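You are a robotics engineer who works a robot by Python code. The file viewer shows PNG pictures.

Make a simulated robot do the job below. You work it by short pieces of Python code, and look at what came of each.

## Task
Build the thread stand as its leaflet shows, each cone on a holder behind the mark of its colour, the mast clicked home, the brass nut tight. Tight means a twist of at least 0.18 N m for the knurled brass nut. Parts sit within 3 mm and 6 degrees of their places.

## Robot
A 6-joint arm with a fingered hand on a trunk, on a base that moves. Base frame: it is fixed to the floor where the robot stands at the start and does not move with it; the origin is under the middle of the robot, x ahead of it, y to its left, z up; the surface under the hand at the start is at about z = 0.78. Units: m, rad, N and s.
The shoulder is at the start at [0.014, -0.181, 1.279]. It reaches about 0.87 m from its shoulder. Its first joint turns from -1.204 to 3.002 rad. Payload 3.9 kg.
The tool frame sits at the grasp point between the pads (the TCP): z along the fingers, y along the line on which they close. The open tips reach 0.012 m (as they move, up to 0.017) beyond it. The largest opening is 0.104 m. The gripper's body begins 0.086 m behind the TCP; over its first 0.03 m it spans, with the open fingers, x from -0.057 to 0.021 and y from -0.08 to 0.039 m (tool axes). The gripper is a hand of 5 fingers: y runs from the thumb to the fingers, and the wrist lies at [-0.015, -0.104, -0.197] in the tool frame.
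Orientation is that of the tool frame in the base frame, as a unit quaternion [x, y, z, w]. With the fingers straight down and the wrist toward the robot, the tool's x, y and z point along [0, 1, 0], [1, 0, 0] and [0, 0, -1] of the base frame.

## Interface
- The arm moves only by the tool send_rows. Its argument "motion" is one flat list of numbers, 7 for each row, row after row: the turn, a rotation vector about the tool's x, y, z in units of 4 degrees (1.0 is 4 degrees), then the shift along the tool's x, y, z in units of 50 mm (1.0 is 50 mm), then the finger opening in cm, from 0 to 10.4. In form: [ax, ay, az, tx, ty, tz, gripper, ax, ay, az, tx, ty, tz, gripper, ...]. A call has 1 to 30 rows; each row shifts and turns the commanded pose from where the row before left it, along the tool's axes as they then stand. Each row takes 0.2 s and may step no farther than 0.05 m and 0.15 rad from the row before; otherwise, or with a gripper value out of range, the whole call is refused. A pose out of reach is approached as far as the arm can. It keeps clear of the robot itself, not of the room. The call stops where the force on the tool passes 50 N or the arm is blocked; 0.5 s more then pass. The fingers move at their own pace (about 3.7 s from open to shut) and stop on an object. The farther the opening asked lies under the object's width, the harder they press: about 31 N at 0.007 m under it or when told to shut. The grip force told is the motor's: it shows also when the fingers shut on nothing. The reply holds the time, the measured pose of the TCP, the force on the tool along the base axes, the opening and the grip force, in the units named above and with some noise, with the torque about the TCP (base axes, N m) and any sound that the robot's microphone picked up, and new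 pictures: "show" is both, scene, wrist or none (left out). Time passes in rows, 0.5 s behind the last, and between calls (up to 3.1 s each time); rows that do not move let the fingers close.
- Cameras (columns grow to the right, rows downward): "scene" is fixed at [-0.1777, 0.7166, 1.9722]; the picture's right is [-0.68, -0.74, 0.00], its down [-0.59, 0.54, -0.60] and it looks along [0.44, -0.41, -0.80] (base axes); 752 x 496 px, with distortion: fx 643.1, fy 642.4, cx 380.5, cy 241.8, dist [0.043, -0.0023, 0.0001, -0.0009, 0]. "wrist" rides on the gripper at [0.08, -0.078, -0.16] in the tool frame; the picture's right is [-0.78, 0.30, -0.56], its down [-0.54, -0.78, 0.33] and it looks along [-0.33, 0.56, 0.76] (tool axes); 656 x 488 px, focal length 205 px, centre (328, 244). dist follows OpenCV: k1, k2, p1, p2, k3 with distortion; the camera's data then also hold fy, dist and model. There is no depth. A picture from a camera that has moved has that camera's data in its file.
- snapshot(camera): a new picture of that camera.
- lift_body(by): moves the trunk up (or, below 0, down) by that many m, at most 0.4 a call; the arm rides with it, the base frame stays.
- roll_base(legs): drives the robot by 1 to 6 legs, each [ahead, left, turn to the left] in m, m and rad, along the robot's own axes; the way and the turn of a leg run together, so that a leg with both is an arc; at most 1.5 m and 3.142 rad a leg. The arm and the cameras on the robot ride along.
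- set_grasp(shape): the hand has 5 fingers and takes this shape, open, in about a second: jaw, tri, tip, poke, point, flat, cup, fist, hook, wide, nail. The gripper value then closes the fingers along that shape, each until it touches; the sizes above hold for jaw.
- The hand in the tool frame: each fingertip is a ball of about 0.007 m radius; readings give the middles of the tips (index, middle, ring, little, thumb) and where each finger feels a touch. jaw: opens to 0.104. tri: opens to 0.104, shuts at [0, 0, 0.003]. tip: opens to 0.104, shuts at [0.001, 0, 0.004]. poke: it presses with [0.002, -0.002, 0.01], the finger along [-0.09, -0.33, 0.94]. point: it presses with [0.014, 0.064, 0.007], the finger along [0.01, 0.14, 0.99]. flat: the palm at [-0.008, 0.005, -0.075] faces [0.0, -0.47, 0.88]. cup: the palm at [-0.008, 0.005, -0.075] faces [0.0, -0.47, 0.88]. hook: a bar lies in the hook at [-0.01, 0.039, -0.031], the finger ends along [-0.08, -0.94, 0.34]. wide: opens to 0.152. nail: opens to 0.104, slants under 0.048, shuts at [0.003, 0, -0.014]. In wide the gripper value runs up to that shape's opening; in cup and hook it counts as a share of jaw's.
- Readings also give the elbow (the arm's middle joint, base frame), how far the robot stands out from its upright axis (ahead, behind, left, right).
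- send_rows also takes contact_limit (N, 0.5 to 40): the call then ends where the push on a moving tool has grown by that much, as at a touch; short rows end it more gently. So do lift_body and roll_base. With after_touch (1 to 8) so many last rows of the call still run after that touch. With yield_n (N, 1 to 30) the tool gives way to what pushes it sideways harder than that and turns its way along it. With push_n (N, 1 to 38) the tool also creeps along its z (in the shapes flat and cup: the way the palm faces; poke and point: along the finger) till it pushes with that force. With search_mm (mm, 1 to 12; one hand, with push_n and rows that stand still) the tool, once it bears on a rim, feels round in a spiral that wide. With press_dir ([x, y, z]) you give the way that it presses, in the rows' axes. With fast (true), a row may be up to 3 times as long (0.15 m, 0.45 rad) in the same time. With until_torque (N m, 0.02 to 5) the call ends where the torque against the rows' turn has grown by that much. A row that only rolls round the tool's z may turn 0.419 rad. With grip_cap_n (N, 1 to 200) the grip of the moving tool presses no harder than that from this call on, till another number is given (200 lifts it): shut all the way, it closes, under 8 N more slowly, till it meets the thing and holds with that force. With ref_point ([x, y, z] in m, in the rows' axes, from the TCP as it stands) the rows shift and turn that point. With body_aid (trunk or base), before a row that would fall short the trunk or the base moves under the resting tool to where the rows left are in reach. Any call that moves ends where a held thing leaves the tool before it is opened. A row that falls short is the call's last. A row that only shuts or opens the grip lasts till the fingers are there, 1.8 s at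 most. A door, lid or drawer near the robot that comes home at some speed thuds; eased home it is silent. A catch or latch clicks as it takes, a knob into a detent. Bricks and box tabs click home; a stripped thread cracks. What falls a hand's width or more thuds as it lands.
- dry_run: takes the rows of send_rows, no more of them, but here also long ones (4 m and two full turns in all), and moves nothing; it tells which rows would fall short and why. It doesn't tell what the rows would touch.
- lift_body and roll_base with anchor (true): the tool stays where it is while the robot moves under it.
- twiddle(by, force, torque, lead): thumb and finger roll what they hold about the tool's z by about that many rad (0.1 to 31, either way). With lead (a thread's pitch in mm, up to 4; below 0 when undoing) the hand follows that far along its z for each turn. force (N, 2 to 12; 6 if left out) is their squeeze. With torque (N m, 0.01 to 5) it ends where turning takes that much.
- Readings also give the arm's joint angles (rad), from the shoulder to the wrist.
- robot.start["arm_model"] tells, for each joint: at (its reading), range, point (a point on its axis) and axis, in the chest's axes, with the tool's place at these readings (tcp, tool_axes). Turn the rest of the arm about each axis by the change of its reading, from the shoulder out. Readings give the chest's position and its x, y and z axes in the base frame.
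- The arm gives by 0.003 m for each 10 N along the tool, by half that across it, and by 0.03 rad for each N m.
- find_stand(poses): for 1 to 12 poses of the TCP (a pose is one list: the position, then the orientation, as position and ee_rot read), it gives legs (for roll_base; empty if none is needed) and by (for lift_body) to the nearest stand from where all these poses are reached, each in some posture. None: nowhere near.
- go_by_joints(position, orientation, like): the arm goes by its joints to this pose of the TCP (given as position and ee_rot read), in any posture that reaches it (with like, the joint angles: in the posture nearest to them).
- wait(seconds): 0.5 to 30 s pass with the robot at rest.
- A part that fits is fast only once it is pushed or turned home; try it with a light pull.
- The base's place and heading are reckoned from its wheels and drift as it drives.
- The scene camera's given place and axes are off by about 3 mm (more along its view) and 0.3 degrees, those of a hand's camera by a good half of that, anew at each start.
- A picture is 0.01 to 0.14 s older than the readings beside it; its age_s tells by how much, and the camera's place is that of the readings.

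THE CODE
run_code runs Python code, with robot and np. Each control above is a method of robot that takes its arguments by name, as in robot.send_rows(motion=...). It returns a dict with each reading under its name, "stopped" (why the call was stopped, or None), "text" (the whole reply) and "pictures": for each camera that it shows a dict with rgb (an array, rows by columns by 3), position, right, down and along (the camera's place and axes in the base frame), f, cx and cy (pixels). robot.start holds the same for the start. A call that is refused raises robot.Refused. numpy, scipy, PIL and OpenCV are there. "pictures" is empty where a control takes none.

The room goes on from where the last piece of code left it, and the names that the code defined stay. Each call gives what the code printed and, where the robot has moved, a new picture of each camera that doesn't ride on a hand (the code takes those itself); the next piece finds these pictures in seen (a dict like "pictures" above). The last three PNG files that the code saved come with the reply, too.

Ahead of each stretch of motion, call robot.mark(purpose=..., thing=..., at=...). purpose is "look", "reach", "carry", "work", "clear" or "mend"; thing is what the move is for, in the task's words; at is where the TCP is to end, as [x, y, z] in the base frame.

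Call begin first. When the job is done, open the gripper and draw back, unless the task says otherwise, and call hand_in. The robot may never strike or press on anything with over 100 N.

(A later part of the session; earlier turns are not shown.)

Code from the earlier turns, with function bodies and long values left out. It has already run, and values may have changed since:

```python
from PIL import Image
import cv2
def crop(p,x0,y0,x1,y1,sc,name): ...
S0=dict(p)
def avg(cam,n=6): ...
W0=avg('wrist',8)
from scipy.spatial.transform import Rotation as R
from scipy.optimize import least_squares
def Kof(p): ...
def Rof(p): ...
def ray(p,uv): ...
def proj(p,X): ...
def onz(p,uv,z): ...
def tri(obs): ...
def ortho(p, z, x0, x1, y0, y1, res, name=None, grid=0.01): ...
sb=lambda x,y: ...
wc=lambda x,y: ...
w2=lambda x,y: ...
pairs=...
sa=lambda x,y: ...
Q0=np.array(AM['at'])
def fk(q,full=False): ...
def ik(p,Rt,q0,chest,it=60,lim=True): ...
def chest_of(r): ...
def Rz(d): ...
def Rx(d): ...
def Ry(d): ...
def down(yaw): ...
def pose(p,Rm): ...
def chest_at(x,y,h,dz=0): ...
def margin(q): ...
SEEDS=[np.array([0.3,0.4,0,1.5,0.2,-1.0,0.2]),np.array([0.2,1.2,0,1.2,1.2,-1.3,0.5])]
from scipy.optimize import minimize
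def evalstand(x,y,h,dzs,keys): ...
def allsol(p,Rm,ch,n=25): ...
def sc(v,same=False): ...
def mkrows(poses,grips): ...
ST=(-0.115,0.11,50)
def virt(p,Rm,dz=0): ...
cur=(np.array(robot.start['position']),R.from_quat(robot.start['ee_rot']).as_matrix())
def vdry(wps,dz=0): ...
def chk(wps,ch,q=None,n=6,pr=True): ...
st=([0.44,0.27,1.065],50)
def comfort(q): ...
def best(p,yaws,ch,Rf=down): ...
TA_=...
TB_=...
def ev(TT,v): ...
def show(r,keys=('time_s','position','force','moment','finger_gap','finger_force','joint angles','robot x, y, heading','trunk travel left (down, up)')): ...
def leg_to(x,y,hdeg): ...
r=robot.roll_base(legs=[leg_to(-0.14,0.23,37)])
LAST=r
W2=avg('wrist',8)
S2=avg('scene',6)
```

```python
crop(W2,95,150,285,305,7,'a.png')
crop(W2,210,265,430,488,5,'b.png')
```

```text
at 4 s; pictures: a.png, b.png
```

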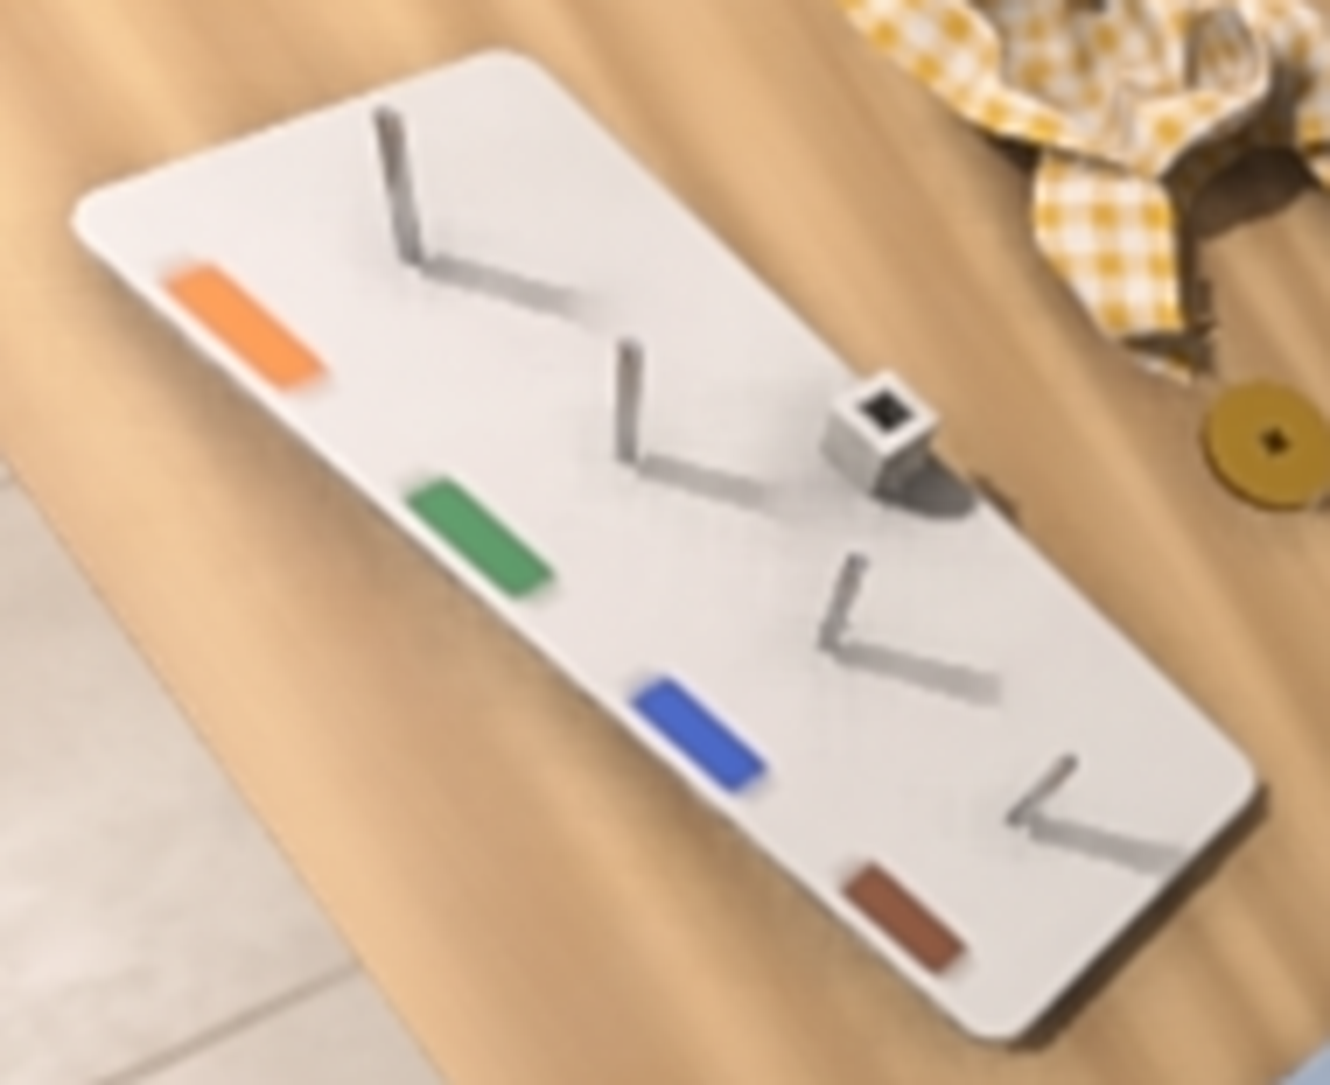

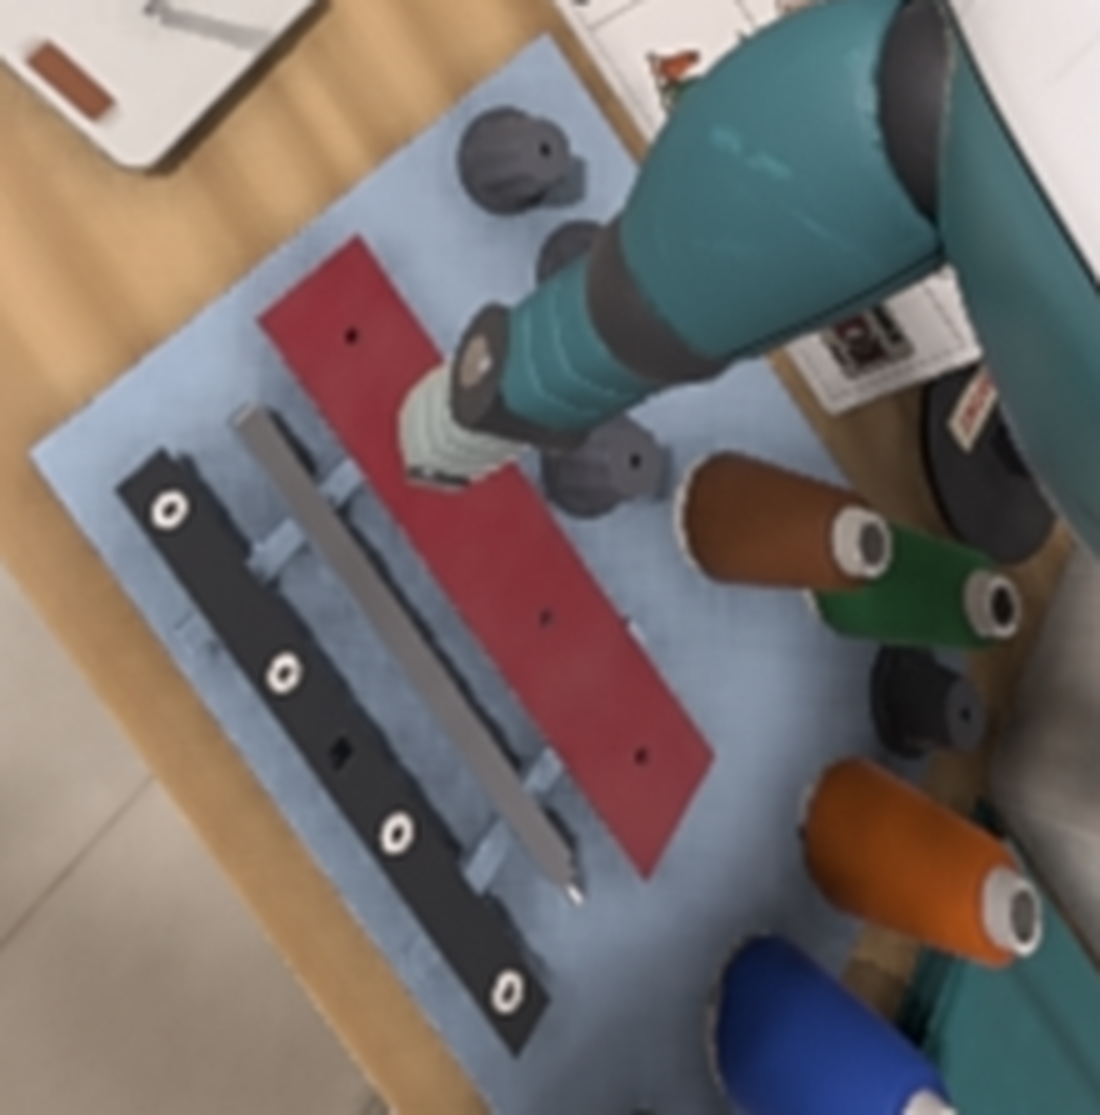

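```python
VIEWS={'S':(S0,'scene',0),'W0':(W0,'wrist',0),'W2':(W2,'wrist',1)}
OBS={}
def add(v,**kw):
    for k,uv in kw.items(): OBS.setdefault(k,{})[v]=np.array(uv,float)
for k,(a,b) in pairs.items(): add('S',**{k:a}); add('W0',**{k:b})
add('S',hole1=sb(420,778),hole2=sb(527,666),eye1=sb(587,881),eye2=sb(695,765),eye3=sb(796,654),barhole=sb(746,708),holder1=sb(198,625),mat3=sb(39,664),mat4=sb(565,1008),
    sc3=sb(321,797),sc4=sb(421,862),mastbot=sb(504,838),t1=sa(303,745),t2=sa(443,533),t3=sa(573,334),t4=sa(693,149),b1=sa(343,837),b2=sa(475,629),b3=sa(599,436),b4=sa(715,256),sock=sa(383,421),disc=sa(214,172),
    m1=sa(463,893),m2=sa(593,681),m3=sa(714,484),m4=sa(826,301))
a7=lambda x,y:(95+x/7,150+y/7); b5=lambda x,y:(210+x/5,265+y/5)
add('W2',t1=a7(387,116),t2=a7(629,347),t3=a7(857,561),t4=a7(1070,762),b1=a7(410,256),b2=a7(627,455),b3=a7(829,642),b4=a7(1015,819),sock=a7(885,411),disc=a7(1274,441),m1=a7(245,327),m2=a7(480,538),m3=a7(699,735),m4=a7(904,918),
    hole1=b5(351,335),hole3=b5(545,617),hole4=b5(641,755),eye1=b5(169,509),eye2=b5(283,672),eye3=b5(396,833),eye4=b5(507,992),barhole=b5(341,753),holder1=b5(545,149),holder3=b5(635,461),holder4=b5(966,713),
    brown=b5(873,543),green=b5(1001,605),orange=b5(1023,914),mat3=b5(549,33),mat4=b5(29,453),sc3=b5(359,234),sc4=b5(256,319),mastbot=b5(250,418),masttip=b5(579,902))
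add('W2',**{'strip c1':b5(716,757),'strip c2':b5(647,882)})
def corr(p,kind,stand,cal,dv=None):
    q=dict(p); Rc=Rof(p); pos=np.array(p['position'],float)
    c=cal['scene'] if kind=='scene' else cal['wrist']
    if dv is not None: c=c+dv
    pos=pos+Rc@c[:3]; Rc=Rc@R.from_rotvec(c[3:6]).as_matrix()
    d=cal['st'].get(stand)
    if d is not None:
        Rd=Rz(np.degrees(d[2])); pos=Rd@pos+[d[0],d[1],0]; Rc=Rd@Rc
    q['position']=pos; q['right'],q['down'],q['along']=Rc.T
    return q
CUR=1
def bundle(pr=True,extra=None):
    global CAL,PTS,CV
    names=[k for k in OBS if len(OBS[k])>=2]
    sts=sorted({v[2] for v in VIEWS.values()}-{CUR}); vs=[v for v in VIEWS if VIEWS[v][1]=='wrist']
    X0=np.array([tri([(VIEWS[v][0],uv) for v,uv in OBS[k].items()])[0] for k in names])
    idx={v:[i for i,k in enumerate(names) if v in OBS[k]] for v in VIEWS}
    uvs={v:np.array([OBS[names[i]][v] for i in idx[v]]) for v in VIEWS}
    def un(x):
        cal={'scene':x[:6],'wrist':x[6:12],'st':{s:x[12+3*i:15+3*i] for i,s in enumerate(sts)}}
        o=12+3*len(sts); dv={v:x[o+6*i:o+6*i+6] for i,v in enumerate(vs)}
        return cal,dv,x[o+6*len(vs):].reshape(-1,3)
    def f(x):
        cal,dv,X=un(x)
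        r=[cal['scene']/[.003,.003,.005,.005,.005,.005],cal['wrist']/[.0017,.0017,.003,.003,.003,.003]]+[d/[.01,.01,.02] for d in cal['st'].values()]+[d/[.0003,.0003,.0003,.001,.001,.001] for d in dv.values()]
        for v,(p,kind,s) in VIEWS.items():
            if idx[v]: r.append((proj(corr(p,kind,s,cal,dv.get(v)),X[idx[v]])-uvs[v]).ravel()/0.3)
        if extra: r.append(extra(dict(zip(names,X))))
        return np.concatenate(r)
    x0=np.r_[np.zeros(12+3*len(sts)+6*len(vs)),X0.ravel()]
    s=least_squares(f,x0,loss='soft_l1',x_scale=0.001,f_scale=2)
    CAL,dv,X=un(s.x); PTS=dict(zip(names,X)); CV={v:corr(p,kind,st,CAL,dv.get(v)) for v,(p,kind,st) in VIEWS.items()}
    print(CAL,'cost',s.cost)
    if pr:
        for k in names:
            if pr is True or k in pr: print(k,PTS[k],{v:np.round(proj(CV[v],PTS[k])-uv,1).tolist() for v,uv in OBS[k].items()})
def ex(P):
    r=[]
    for g in (['hole1','hole3','hole4'],['eye1','eye2','eye3','eye4'],['t1','t2','t3','t4'],['b1','b2','b3','b4'],['m1','m2','m3','m4'],['holder1','holder2','holder3','holder4'],['brown','green','orange','blue']):
        z=np.array([P[k][2] for k in g]); r+=list((z-z.mean())/0.0002)
    for i in '1234': r+=list((P['t'+i]-P['b'+i])[:2]/0.0002)
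    r+=list((P['t1']-2*P['t2']+P['t3'])[:2]/0.0001)+list((P['t2']-2*P['t3']+P['t4'])[:2]/0.0001)
    return np.array(r)
bundle(extra=ex)
print(np.linalg.norm(PTS['t1']-PTS['t4']),np.linalg.norm(PTS['hole1']-PTS['hole4']),np.linalg.norm(PTS['eye1']-PTS['eye4']))
```

```text
{'scene': array([-0.0004, -0.001 , -0.0008, -0.    ,  0.001 ,  0.0035]), 'wrist': array([-0.0002,  0.0002,  0.0003,  0.0028, -0.0005, -0.0002]), 'st': {0: array([ 0.0026, -0.003 ,  0.0013])}} cost 20.24377433952118
hole4 [ 0.5313 -0.0561  0.8008] {'S': [-0.1, 0.3], 'W0': [0.0, -0.1], 'W2': [0.1, 0.2]}
hole3 [0.5179 0.0228 0.8008] {'S': [0.0, 0.2], 'W0': [0.0, -0.0], 'W2': [0.2, 0.1]}
strip c1 [ 0.5651 -0.087   0.7993] {'S': [-0.3, -0.2], 'W0': [0.0, 0.0], 'W2': [-0.2, 0.2]}
strip c2 [ 0.509  -0.0961  0.7999] {'S': [0.1, 0.0], 'W0': [0.0, -0.2], 'W2': [-0.1, 0.0]}
eye4 [ 0.4375 -0.072   0.8042] {'S': [-0.0, 0.1], 'W0': [0.0, 0.0], 'W2': [-0.0, -0.0]}
nut [ 0.4596 -0.1697  0.802 ] {'S': [0.1, 0.0], 'W0': [0.0, -0.1]}
masttip [ 0.4795 -0.0751  0.8015] {'S': [0.3, -0.1], 'W0': [-0.1, 0.3], 'W2': [0.4, -0.4]}
holder3 [0.578  0.0612 0.8303] {'S': [-0.0, -0.1], 'W0': [-0.0, 0.1], 'W2': [0.0, -0.1]}
holder2 [0.6205 0.136  0.8304] {'S': [-0.0, 0.0], 'W0': [0.0, 0.0]}
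holder4 [ 0.6922 -0.1638  0.8303] {'S': [0.1, -0.0], 'W0': [0.0, -0.3], 'W2': [-0.1, 0.1]}
brown [ 0.632  -0.011   0.8978] {'S': [0.0, -0.1], 'W0': [0.1, -0.2], 'W2': [-0.3, 0.1]}
green [ 0.6883 -0.0851  0.8978] {'S': [0.1, -0.1], 'W0': [-0.1, 0.0], 'W2': [0.2, -0.1]}
orange [ 0.6172 -0.1726  0.8979] {'S': [-0.2, -0.0], 'W0': [-0.0, 0.3], 'W2': [0.0, -0.1]}
blue [ 0.5345 -0.1875  0.8979] {'S': [-0.3, -0.2], 'W0': [-0.1, 0.2]}
mat [ 0.4442 -0.2455  0.7836] {'S': [0.1, 0.0], 'W0': [-0.0, -0.1]}
mat2 [ 0.7446 -0.1903  0.7875] {'S': [0.3, 0.5], 'W0': [0.3, -0.4]}
barc [ 0.4313 -0.0932  0.8007] {'S': [0.1, 0.0], 'W0': [0.0, -0.0]}
barc2 [ 0.4512 -0.0899  0.8021] {'S': [-0.1, -0.1], 'W0': [-0.0, 0.1]}
hole1 [0.491  0.18   0.8008] {'S': [-0.1, 0.1], 'W2': [0.1, 0.1]}
eye1 [0.3977 0.1642 0.8042] {'S': [0.0, -0.1], 'W2': [-0.1, -0.0]}
eye2 [0.4108 0.0856 0.8042] {'S': [-0.1, -0.1], 'W2': [-0.1, 0.1]}
eye3 [0.4243 0.0068 0.8042] {'S': [-0.0, 0.0], 'W2': [0.0, 0.0]}
barhole [0.4182 0.0453 0.8033] {'S': [-0.0, 0.0], 'W2': [0.0, 0.0]}
holder1 [0.6079 0.21   0.8303] {'S': [0.0, -0.0], 'W2': [-0.0, -0.0]}
mat3 [0.6724 0.2591 0.7842] {'S': [-0.1, -0.1], 'W2': [-0.2, 0.1]}
mat4 [0.365  0.2084 0.7853] {'S': [-0.2, 0.0], 'W2': [-0.0, 0.2]}
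sc3 [0.5157 0.2173 0.7967] {'S': [0.1, 0.0], 'W2': [0.1, -0.1]}
sc4 [0.4573 0.2088 0.7991] {'S': [0.1, 0.0], 'W2': [0.0, -0.0]}
mastbot [0.437  0.1768 0.8078] {'S': [0.3, -0.0], 'W2': [0.0, -0.2]}
t1 [0.3811 0.5754 0.8639] {'S': [0.1, 0.3], 'W2': [0.0, -0.1]}
t2 [0.4112 0.5014 0.8639] {'S': [0.0, -0.0], 'W2': [0.3, -0.1]}
t3 [0.4413 0.4274 0.8639] {'S': [-0.0, 0.0], 'W2': [0.1, -0.0]}
t4 [0.4714 0.3534 0.8639] {'S': [0.1, 0.1], 'W2': [-0.2, -0.1]}
b1 [0.3811 0.5755 0.7957] {'S': [-0.1, 0.0], 'W2': [0.1, 0.2]}
b2 [0.4113 0.5015 0.7957] {'S': [0.0, -0.1], 'W2': [-0.2, 0.2]}
b3 [0.4414 0.4275 0.7957] {'S': [-0.1, -0.2], 'W2': [-0.4, 0.2]}
b4 [0.4714 0.3534 0.7957] {'S': [-0.2, -0.3], 'W2': [0.0, 0.0]}
sock [0.4764 0.4853 0.8305] {'S': [0.0, 0.0], 'W2': [0.0, -0.0]}
disc [0.6255 0.462  0.7889] {'S': [0.0, 0.0], 'W2': [0.1, -0.0]}
m1 [0.3393 0.5586 0.7964] {'S': [0.0, 0.1], 'W2': [0.0, -0.0]}
m2 [0.3693 0.4845 0.7964] {'S': [0.0, 0.0], 'W2': [0.0, -0.0]}
m3 [0.3993 0.4104 0.7964] {'S': [-0.0, -0.0], 'W2': [-0.0, -0.0]}
m4 [0.4293 0.3367 0.7963] {'S': [-0.1, -0.1], 'W2': [-0.1, 0.0]}
0.23969296890639688 0.23952604595659532 0.2395522372160448
at 4 s; pictures: none, as the robot has not moved
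```

```python
def tcp(r=None):
    r=r or LAST
    return np.array(r['position'],float),R.from_quat(r['ee_rot']).as_matrix()
for r_,W in ((robot.start,W0),(LAST,W2)):
    p,Rm=tcp(r_); print(Rm.T@(W['position']-p),(Rm.T@Rof(W)).T.ravel())
for i in range(3):
    s=robot.snapshot(camera='wrist'); print(s['pictures']['wrist']['position'],s['pictures']['wrist']['along'],s['text'][:300],s['taken'])
GRIP=10.4
def toR(y): return down(y) if np.isscalar(y) else np.array(y)
def plan(wps,start=None,v=0.04,w=0.12,blend=0.03,acc=3,vend=None):
    p0,R0=start or tcp()
    ps=[(np.array(p0),R0)]+[(np.array(p,float),toR(y)) for p,y in wps]
    # dense polyline in (position, quaternion), measured in rows
    P=[];Q=[];U=[];u=0;kn=[0]
    for (a,Ra),(b,Rb) in zip(ps[:-1],ps[1:]):
        rv=R.from_matrix(Ra.T@Rb).as_rotvec(); L=max(np.linalg.norm(b-a)/v,np.linalg.norm(rv)/w,1e-3)
        for t in np.linspace(0,1,60,endpoint=False):
            P.append(a+t*(b-a)); Q.append(R.from_matrix(Ra@R.from_rotvec(t*rv).as_matrix()).as_quat()); U.append(u+t*L)
        u+=L; kn.append(u)
    P.append(ps[-1][0]);Q.append(R.from_matrix(ps[-1][1]).as_quat());U.append(u)
    Q=np.array(Q)
    for i in range(1,len(Q)):
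        if Q[i]@Q[i-1]<0: Q[i]*=-1
    D=np.c_[np.array(P),Q]; U=np.array(U)
    lin=lambda x:np.array([np.interp(x,U,D[:,j]) for j in range(7)])
    def at(x):
        for i in range(1,len(kn)-1):
            b=min(blend/v,0.5*(kn[i]-kn[i-1]),0.5*(kn[i+1]-kn[i]))
            if abs(x-kn[i])<b:
                t=(x-kn[i]+b)/(2*b); return (1-t)**2*lin(kn[i]-b)+2*t*(1-t)*lin(kn[i])+t*t*lin(kn[i]+b)
        return lin(x)
    n=1
    while True:
        sp=np.array([min(1,(i+1)/(acc+1),(n-i)/(acc+1)) for i in range(n)])
        if sp.sum()>=u: break
        n+=1
    xs=np.cumsum(sp)/sp.sum()*u
    return [ps[0]]+[(d[:3],R.from_quat(d[3:]).as_matrix()) for d in map(at,xs)]
def simul(poses,q=None,ch=None):
    q=np.array(LAST['joint angles']) if q is None else np.array(q); ch=ch or chest_of(LAST); qs=[q]; em=0
    for p,Rm in poses[1:]:
        q,e=ik(p,Rm,q,ch); qs.append(q); em=max(em,e)
    qs=np.array(qs)
    print('rows',len(poses)-1,'err %.4f'%em,'min',qs.min(0).round(2),'max',qs.max(0).round(2),'dq %.2f'%np.abs(np.diff(qs,axis=0)).max(),'end',q.round(2))
    return q,em
def go(wps,grip=None,dry=False,g0=0,v=0.04,w=0.12,blend=0.03,acc=3,hold=0,check=True,start=None,**kw):
    global LAST,GRIP
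    poses=plan(wps,start=start,v=v,w=w,blend=blend,acc=acc)
    g=GRIP if grip is None else grip
    n=len(poses)-1
    rows=mkrows(poses,[GRIP if i<g0 else g for i in range(n)])+[0,0,0,0,0,0,g]*hold
    if check or dry:
        simul(poses)
        t=robot.dry_run(motion=rows[:210])['text']
        if dry or 'would fall short: row' in t: print(t); return None
    for i in range(0,len(rows),210):
        r=robot.send_rows(motion=rows[i:i+210],**kw); LAST=r; GRIP=g
        if r['stopped']: break
    show(r); p,Rm=tcp()
    print('  off target mm',((p-poses[-1][0])*1000).round(1),'deg',np.degrees(R.from_matrix(Rm@poses[-1][1].T).as_rotvec()).round(2))
    return r
TY=9.6; EN=Rz(TY)[:,0]; ES=Rz(TY)[:,1]; EZ=np.array([0,0,1.])
SC=(PTS['hole1']+PTS['hole4'])/2
G=SC-0.046*ES; print(G)
go([([G[0]-0.005,G[1]+0.04,0.90],TY+2),([G[0],G[1],0.845],TY)],grip=6.4,dry=True)
```

```text
[ 0.0787 -0.0772 -0.1587] [-0.7779  0.2962 -0.5542 -0.5328 -0.7786  0.3316 -0.3333  0.5532  0.7635]
[ 0.0786 -0.0777 -0.1581] [-0.7752  0.2968 -0.5577 -0.5353 -0.7773  0.3305 -0.3354  0.5547  0.7614]
[0.3264 0.2792 1.2842] [ 0.6435  0.0669 -0.7625] taken 
[0.3264 0.2792 1.2842] [ 0.6435  0.0669 -0.7625] taken 
[0.3264 0.2792 1.2842] [ 0.6435  0.0669 -0.7625] taken 
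[0.5188 0.0166 0.8008]
rows 13 err 0.0001 min [-0.14  0.46  0.    1.43  0.47 -1.88  0.24] max [ 0.46  0.91  0.    2.12  0.58 -0.77  0.64] dq 0.15 end [-0.13  0.8   0.    1.43  0.5  -0.77  0.55]
every row is in reach
fingertips at the last pose, as now bent (base frame): [[0.575, 0.032, 0.844], [0.579, 0.015, 0.843], [0.581, -0.002, 0.847], [0.582, -0.017, 0.866], [0.46, 0.006, 0.844]]
at 4 s; pictures: scene
```

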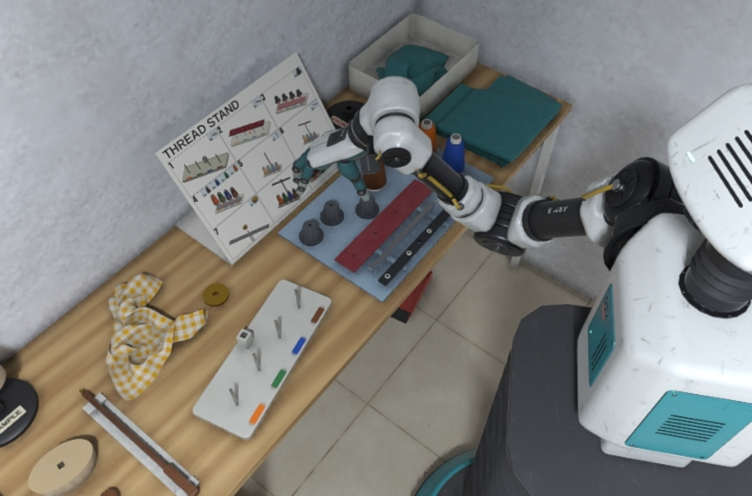

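```python
robot.mark(purpose='reach',thing='red strip',at=[float(G[0]),float(G[1]),0.807])
r=go([([G[0]-0.005,G[1]+0.04,0.90],TY+2),([G[0],G[1],0.845],TY)],grip=6.4,check=False)
print(r['fingertips'])
W3=avg('wrist',6); L3=r
p,Rm=tcp(); print(Rm.T@(W3['position']-p),(Rm.T@Rof(W3)).T.ravel())
def overlay(p,pts,box,sc,name,lines=(),col=(0,255,0)):
    x0,y0,x1,y1=box
    im=np.array(Image.fromarray(p['rgb']).crop(box).resize((int((x1-x0)*sc),int((y1-y0)*sc)),Image.BICUBIC))
    for k,X in pts.items():
        u=(proj(p,X)-[x0,y0])*sc
        if 0<u[0]<im.shape[1] and 0<u[1]<im.shape[0]:
            cv2.drawMarker(im,(int(u[0]),int(u[1])),col,cv2.MARKER_CROSS,9,1); cv2.putText(im,str(k),(int(u[0])+8,int(u[1])-8),0,0.4,(255,255,0),1,cv2.LINE_AA)
    for L in lines:
        u=((proj(p,np.array(L))-[x0,y0])*sc-0.5)*16
        cv2.polylines(im,[u.astype(np.int32)],False,col,1,cv2.LINE_AA,4)
    Image.fromarray(im).save(name)
cw=lambda W:corr(W,'wrist',CUR,CAL)
overlay(cw(W3),PTS,(0,0,656,488),2,'a.png')
overlay(cw(W3),PTS,(200,200,420,380),6,'b.png')
```

```text
stopped: None {'time_s': 7.8, 'position': [0.52, 0.0185, 0.8471], 'force': [-0.5, 0.0, -0.1], 'moment': [-0.03, 0.0, -0.03], 'finger_gap': 0.0639, 'finger_force': 0.0, 'joint angles': [-0.134, 0.813, 0.0, 1.461, 0.49, -0.782, 0.564], 'robot x, y, heading': [-0.1392, 0.2287, 0.648], 'trunk travel left (down, up)': [-0.442, 0.015]}
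  extra: {"joints allow a turn about the tool's z of": [2.094, -1.222]}
  off target mm [1.2 1.9 2.1] deg [ 0.09 -0.07  0.22]
[[0.0066, 0.0396, 0.0042], [-0.0113, 0.039, 0.0046], [-0.0277, 0.0392, 0.0004], [-0.0431, 0.0423, -0.0124], [0.0002, -0.0404, 0.0035]]
[ 0.0774 -0.0774 -0.1595] [-0.7767  0.2967 -0.5556 -0.5347 -0.7768  0.3327 -0.3329  0.5555  0.762 ]
at 8 s; pictures: scene, a.png, b.png
```

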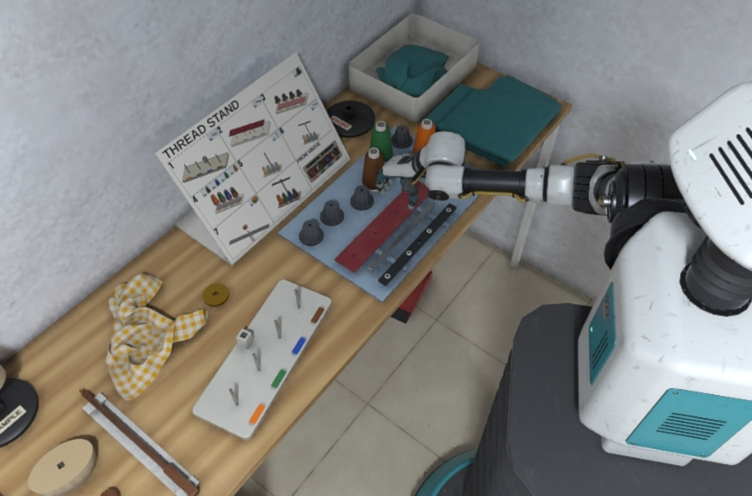

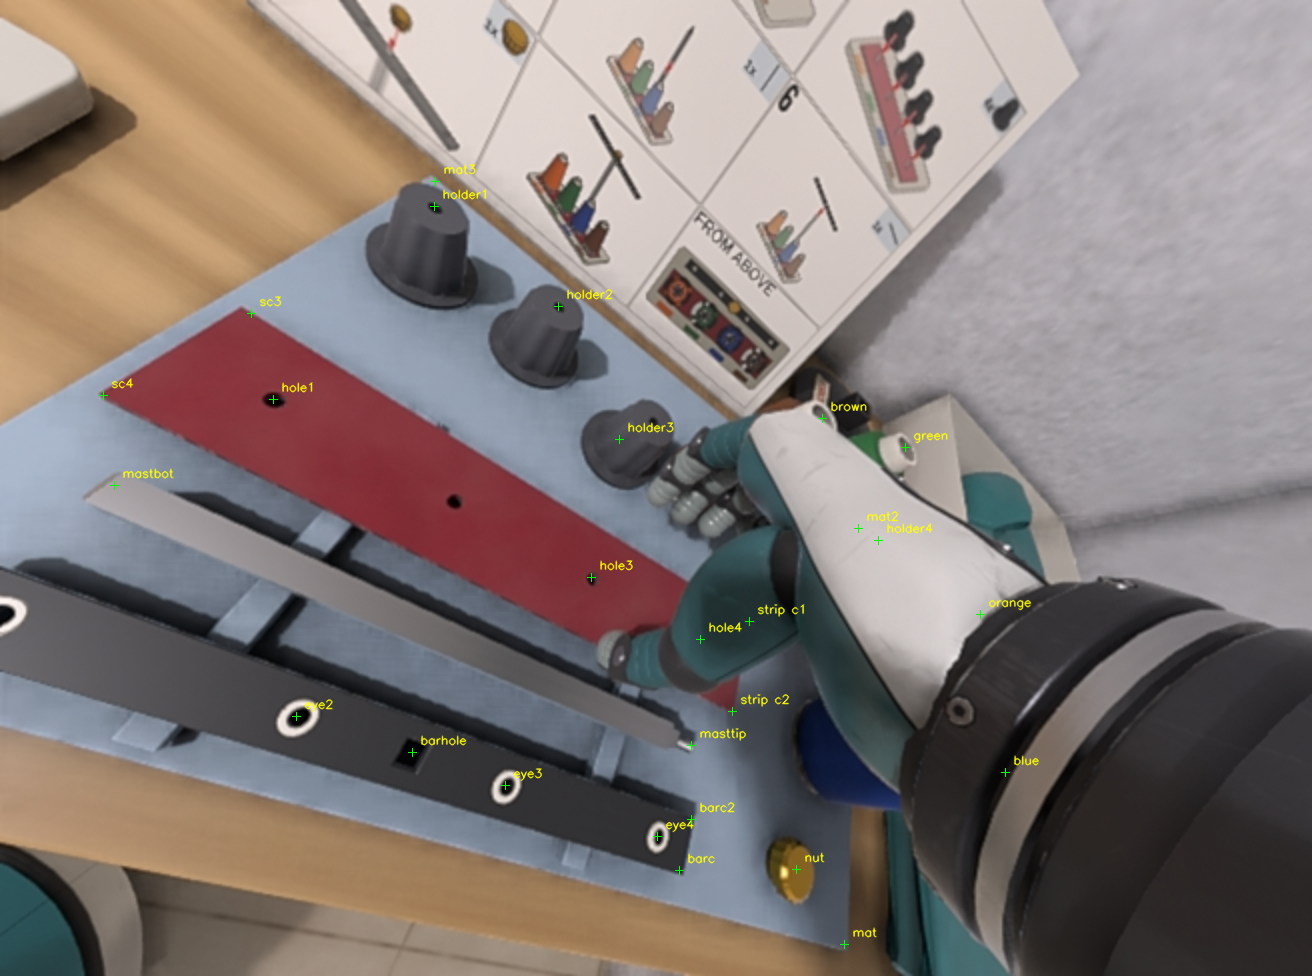

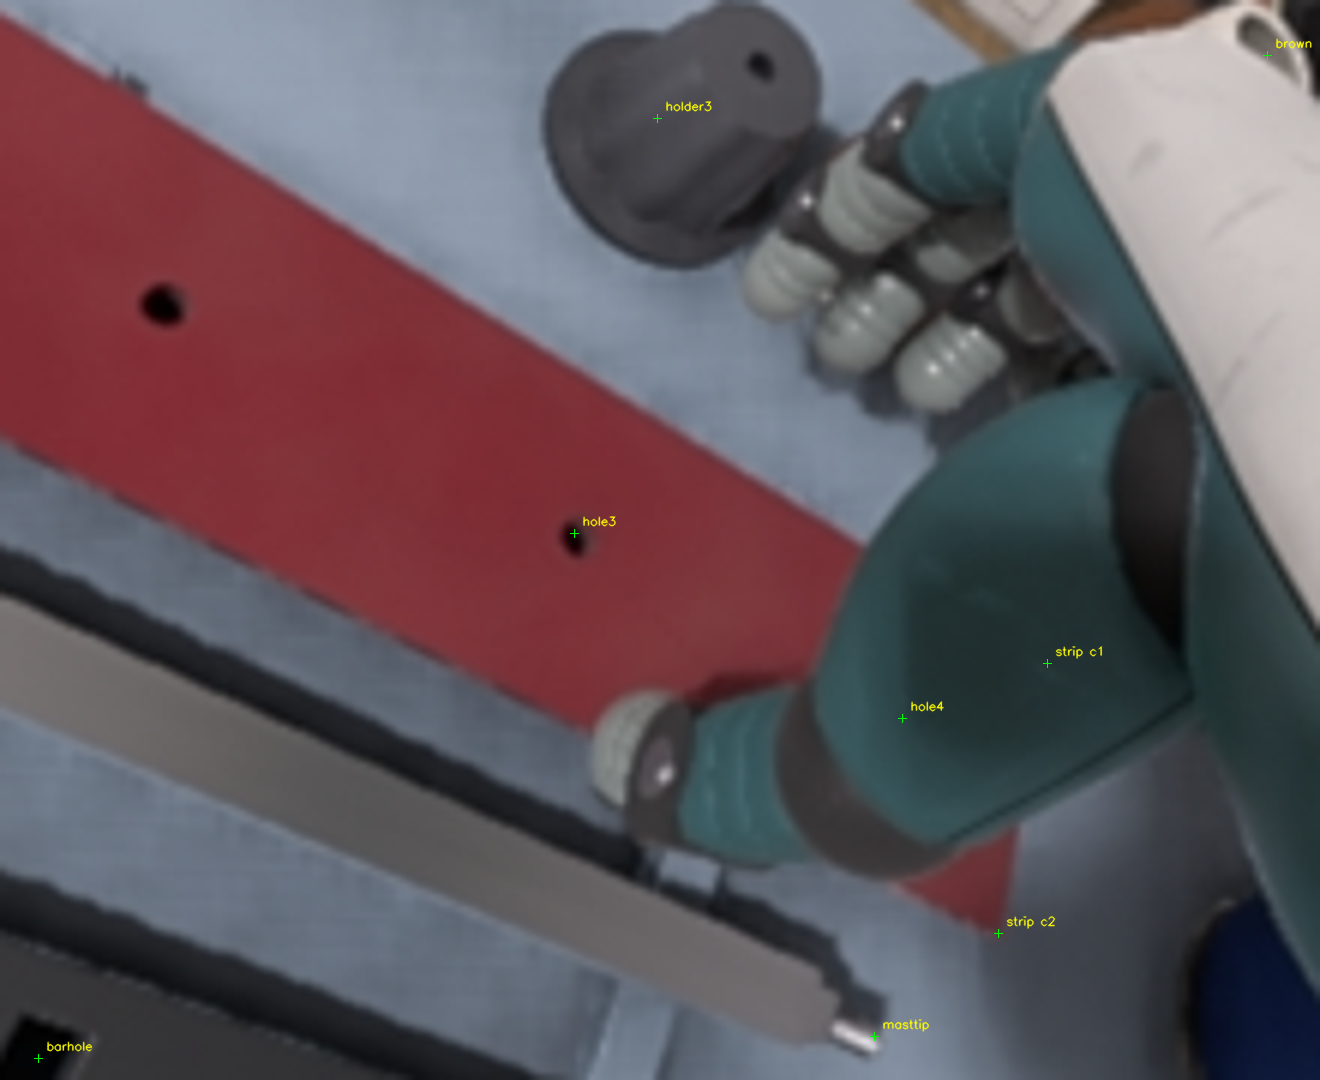

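```python
S3=avg('scene',6)
box=(290,110,470,270)
ims=[np.array(Image.fromarray(S['rgb']).crop(box).resize((720,640),Image.BICUBIC)) for S in (S2,S3)]
Image.fromarray(np.hstack(ims)).save('a.png')
p,Rm=tcp()
tips={f'f{i}':p+Rm@np.array(t) for i,t in enumerate(LAST['fingertips'])}
cs=lambda S:corr(S,'scene',0,CAL)
overlay(cs(S3),{**tips,**{k:PTS[k] for k in ('holder1','holder2','holder3','brown','green')}},(330,110,450,230),9,'b.png')
overlay(cw(W3),tips,(260,180,420,350),7,'c.png')
print(LAST['text'])
```

```text
time_s: 7.8
position: [0.52, 0.0185, 0.8471]
ee_rot: [0.644, 0.765, 0.001, 0.0]
force: [-0.5, 0.0, -0.1]
moment: [-0.03, 0.0, -0.03]
finger_gap: 0.0639
finger_force: 0.0
shape: jaw
fingertips: [[0.0066, 0.0396, 0.0042], [-0.0113, 0.039, 0.0046], [-0.0277, 0.0392, 0.0004], [-0.0431, 0.0423, -0.0124], [0.0002, -0.0404, 0.0035]]
joint angles: [-0.134, 0.813, 0.0, 1.461, 0.49, -0.782, 0.564]
elbow: [0.1231, -0.1062, 1.1113]
joints allow a turn about the tool's z of: [2.094, -1.222]
trunk travel left (down, up): [-0.442, 0.015]
robot x, y, heading: [-0.1392, 0.2287, 0.648]
stands out: [0.459, 0.31, 0.284, 0.63]
chest position: [-0.1578, 0.2042, 1.3385]
chest axes: [[0.7978, 0.603, -0.0009], [-0.603, 0.7978, 0.0039], [0.0031, -0.0026, 1.0]]
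at 8 s; pictures: a.png, b.png, c.png
```

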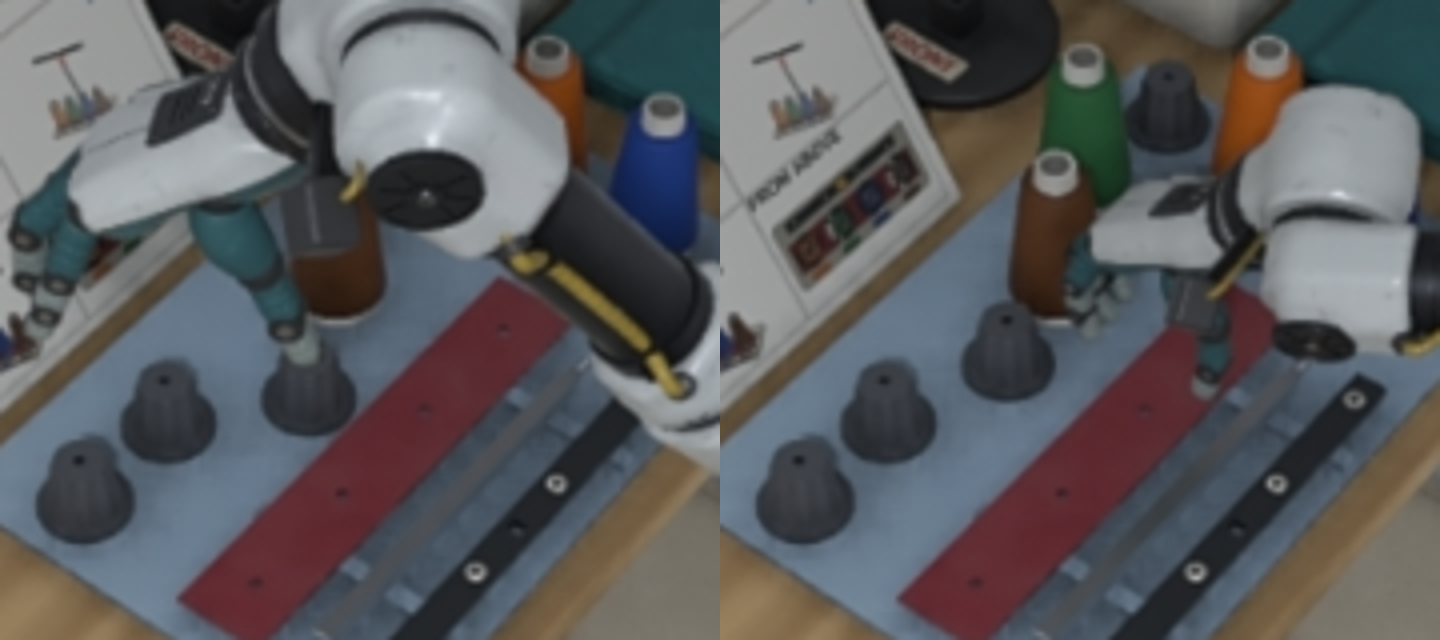

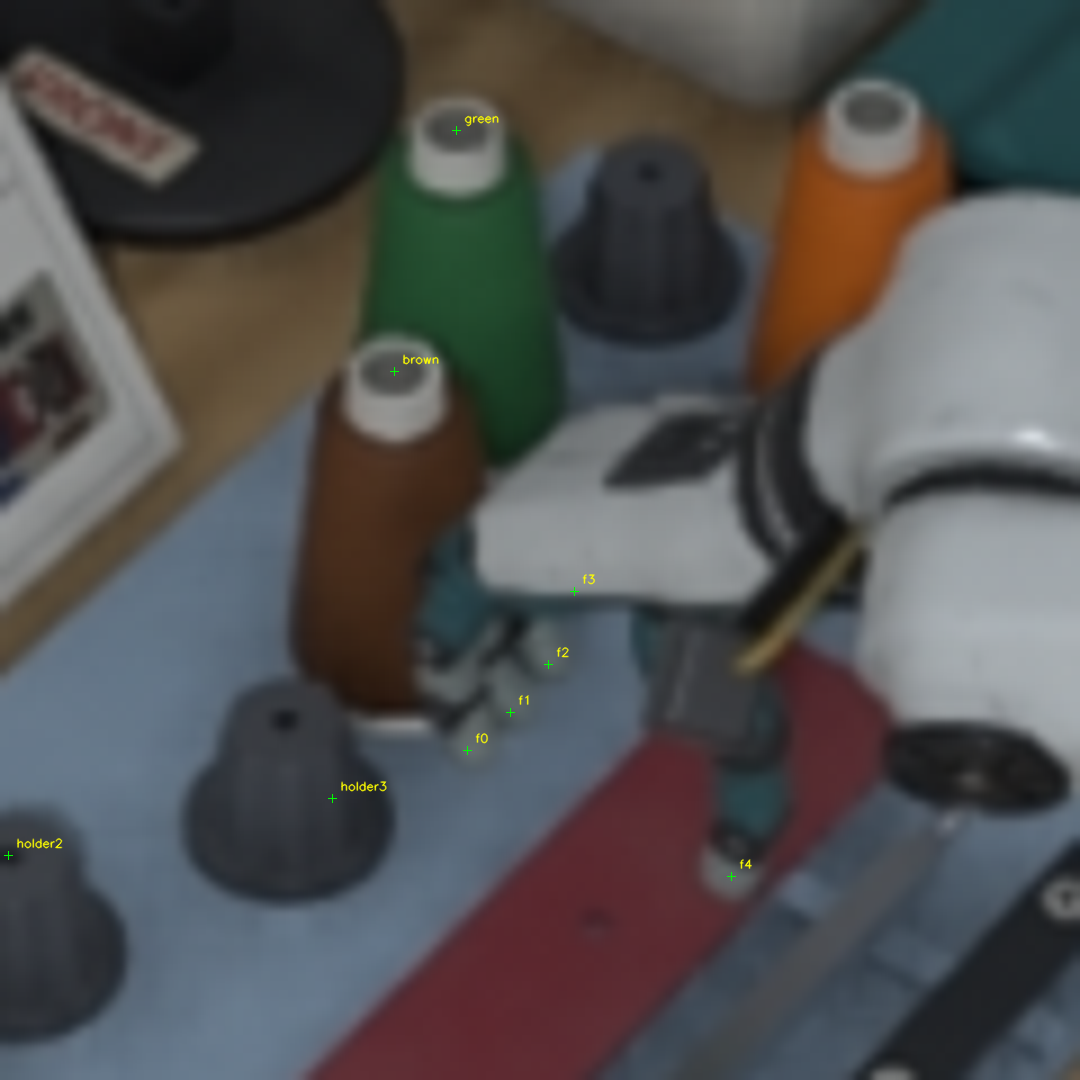

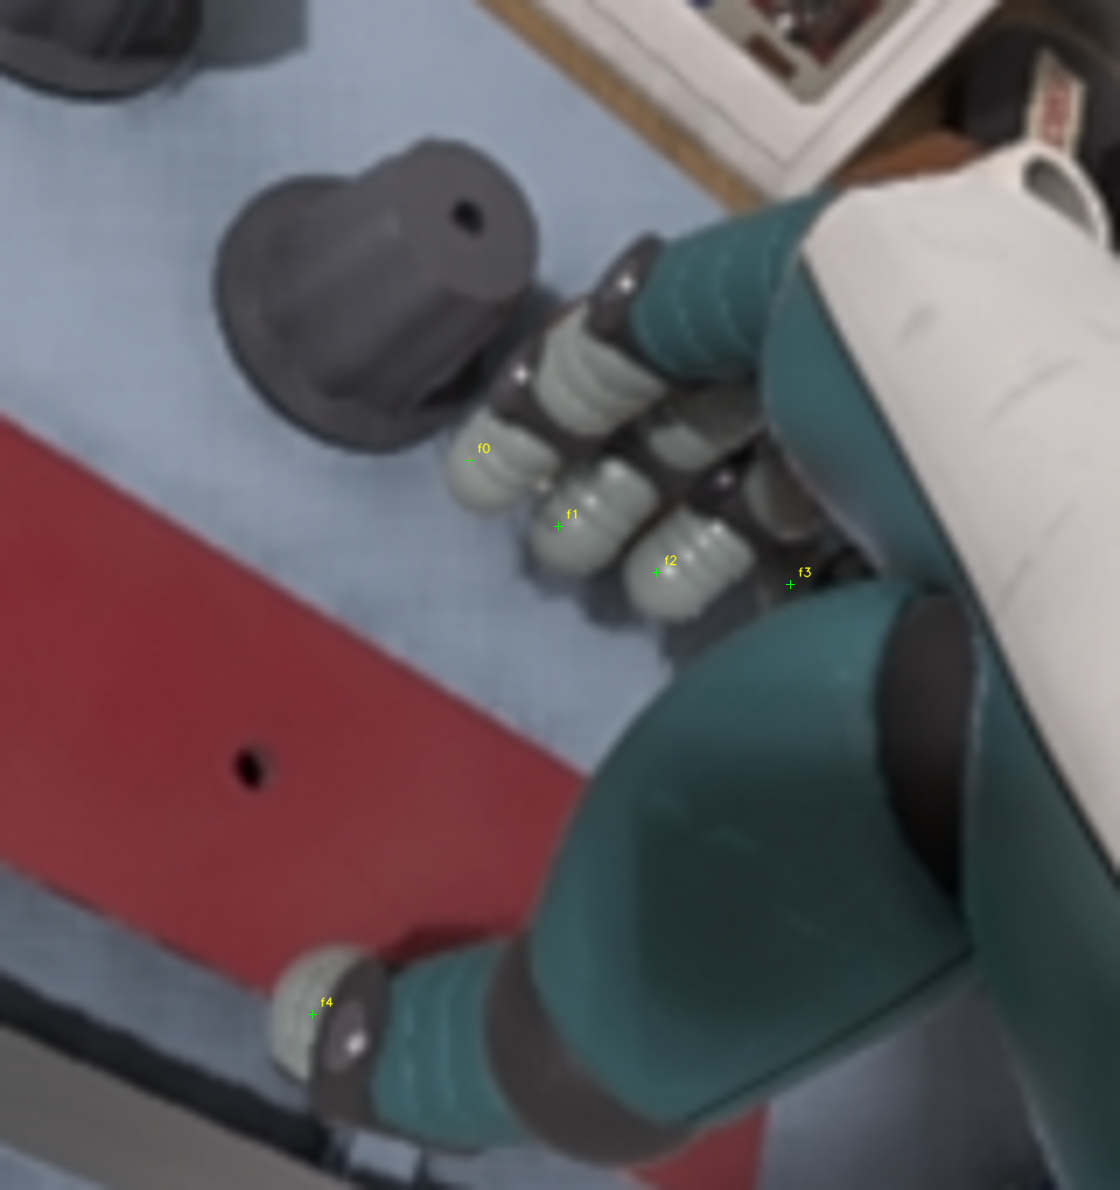

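```python
def orthoF(p,O,ex_,ey_,a0,a1,b0,b1,res,name=None,tick=0.01,marks=()):
    # picture: columns along ex_ (a0..a1), rows along ey_ (b1 at the top .. b0)
    a=np.arange(a0,a1,res)+res/2; b=np.arange(b1,b0,-res)-res/2
    A,B=np.meshgrid(a,b); P=np.array(O)+A[...,None]*ex_+B[...,None]*ey_
    uv=proj(p,P).astype(np.float32)-0.5
    im=cv2.remap(p['rgb'],uv[...,0],uv[...,1],cv2.INTER_CUBIC)
    if tick:
        im=im.copy()
        for x in np.arange(np.ceil(a0/tick)*tick,a1,tick):
            for y in np.arange(np.ceil(b0/tick)*tick,b1,tick):
                cv2.circle(im,(int((x-a0)/res),int((b1-y)/res)),1,(0,255,0) if abs(x)+abs(y)>1e-6 else (255,255,0),-1)
            cv2.putText(im,'%d'%round(x*1000),(int((x-a0)/res)-10,12),0,0.35,(255,255,0),1,cv2.LINE_AA)
        for y in np.arange(np.ceil(b0/tick)*tick,b1,tick): cv2.putText(im,'%d'%round(y*1000),(0,int((b1-y)/res)+4),0,0.35,(255,255,0),1,cv2.LINE_AA)
    if name: Image.fromarray(im).save(name)
    return im,A,B
def spot(p,X,rad=0.006,dark=True,chan=None,ex_=np.array([1.,0,0]),ey_=np.array([0,1.,0]),frac=0.5):
    X=np.array(X,float)
    for it in range(4):
        im,A,B=orthoF(p,X,ex_,ey_,-rad*1.2,rad*1.2,-rad*1.2,rad*1.2,rad/40,tick=0)
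        g=im.astype(float).mean(2) if chan is None else im.astype(float)@np.array(chan,float)
        rr=np.hypot(A,B); bg=np.median(g[(rr>rad*0.9)&(rr<rad*1.15)])
        d=(bg-g if dark else g-bg)*(rr<rad); m=(d>frac*np.percentile(d,99))
        from scipy.ndimage import binary_fill_holes
        m=binary_fill_holes(m)
        X=X+A[m].mean()*ex_+B[m].mean()*ey_
    return X,proj(p,X),2*np.sqrt(m.sum()/np.pi)*rad/40
C3=cw(W3)
VIEWS['W3']=(W3,'wrist',1)
PTS['hole2']=(PTS['hole1']+PTS['hole3'])/2
for k in ('hole1','hole2','hole3'):
    X,uv,d=spot(C3,PTS[k],chan=[1,-0.5,-0.5]); print(k,X-PTS[k],d); add('W3',**{k:uv})
for k in ('holder1','holder2'):
    X,uv,d=spot(C3,PTS[k]); print(k,X-PTS[k],d); add('W3',**{k:uv})
for k in ('eye2','eye3','eye4'):
    X,uv,d=spot(C3,PTS[k],rad=0.009,dark=False); print(k,X-PTS[k],d); add('W3',**{k:uv})
X,res_=tri([(C3,(260+466/7,180+216/7)),(cs(S3),(330+285/9,110+720/9))]); print(X,res_)
add('W3',h3=spot(C3,X)[1]); add('S',h3=(330+285/9,110+720/9))
bundle(pr=['hole1','hole2','hole3','hole4','h3','eye2','t1','t4','sock'],extra=ex)
SC=(PTS['hole1']+PTS['hole4'])/2
orthoF(CV['W3'],SC,-ES,EN,-0.17,0.17,-0.12,0.05,0.00025,'a.png')
orthoF(CV['W3'],[SC[0],SC[1],0.808],-ES,EN,-0.15,0.15,-0.08,-0.03,0.0002,'b.png')
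crop(W3,20,70,300,290,5,'c.png')
```

```text
hole1 [-0.     -0.0007  0.    ] 0.006351080914081474
hole2 [ 0.     -0.0009  0.    ] 0.006000866389445131
hole3 [-0.0001 -0.0011  0.    ] 0.006109680871598216
holder1 [-0.0006 -0.0008  0.    ] 0.005541708925865028
holder2 [-0.0007 -0.0005  0.    ] 0.005541708925865028
eye2 [-0.0001 -0.0009  0.    ] 0.010819208730088683
eye3 [-0.0002 -0.0007  0.    ] 0.011092783621651664
eye4 [ 0.0001 -0.0004  0.    ] 0.011388107697412324
[0.6073 0.0518 0.8297] [array([ 0., -0.]), array([0., 0.])]
{'scene': array([-0.001 , -0.0007, -0.0026, -0.0005,  0.0014,  0.0038]), 'wrist': array([-0.0005,  0.0004, -0.0003,  0.0022, -0.0008, -0.0003]), 'st': {0: array([ 0.0025, -0.0045,  0.002 ])}} cost 21.834617626570783
hole4 [ 0.5305 -0.0568  0.8007] {'S': [-0.1, 0.3], 'W0': [0.0, -0.2], 'W2': [0.1, 0.3]}
hole3 [0.517  0.0221 0.8007] {'S': [0.1, 0.1], 'W0': [0.1, -0.0], 'W2': [0.2, 0.2], 'W3': [-0.2, -0.1]}
hole1 [0.4903 0.1796 0.8007] {'S': [-0.1, 0.1], 'W2': [0.2, 0.0], 'W3': [-0.0, 0.1]}
hole2 [0.5037 0.1007 0.8013] {'S': [0.2, 0.2], 'W3': [0.0, -0.1]}
eye2 [0.4099 0.0849 0.8039] {'S': [-0.1, -0.1], 'W2': [-0.1, 0.1], 'W3': [-0.0, -0.0]}
t1 [0.3802 0.5753 0.8637] {'S': [0.0, 0.3], 'W2': [0.0, -0.2]}
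t4 [0.4706 0.3531 0.8637] {'S': [0.1, 0.1], 'W2': [-0.2, -0.1]}
sock [0.4755 0.4851 0.8301] {'S': [0.0, 0.0], 'W2': [0.0, -0.0]}
h3 [0.6059 0.0517 0.8304] {'W3': [-0.0, 0.0], 'S': [-0.0, -0.0]}
at 8 s; pictures: a.png, b.png, c.png
```

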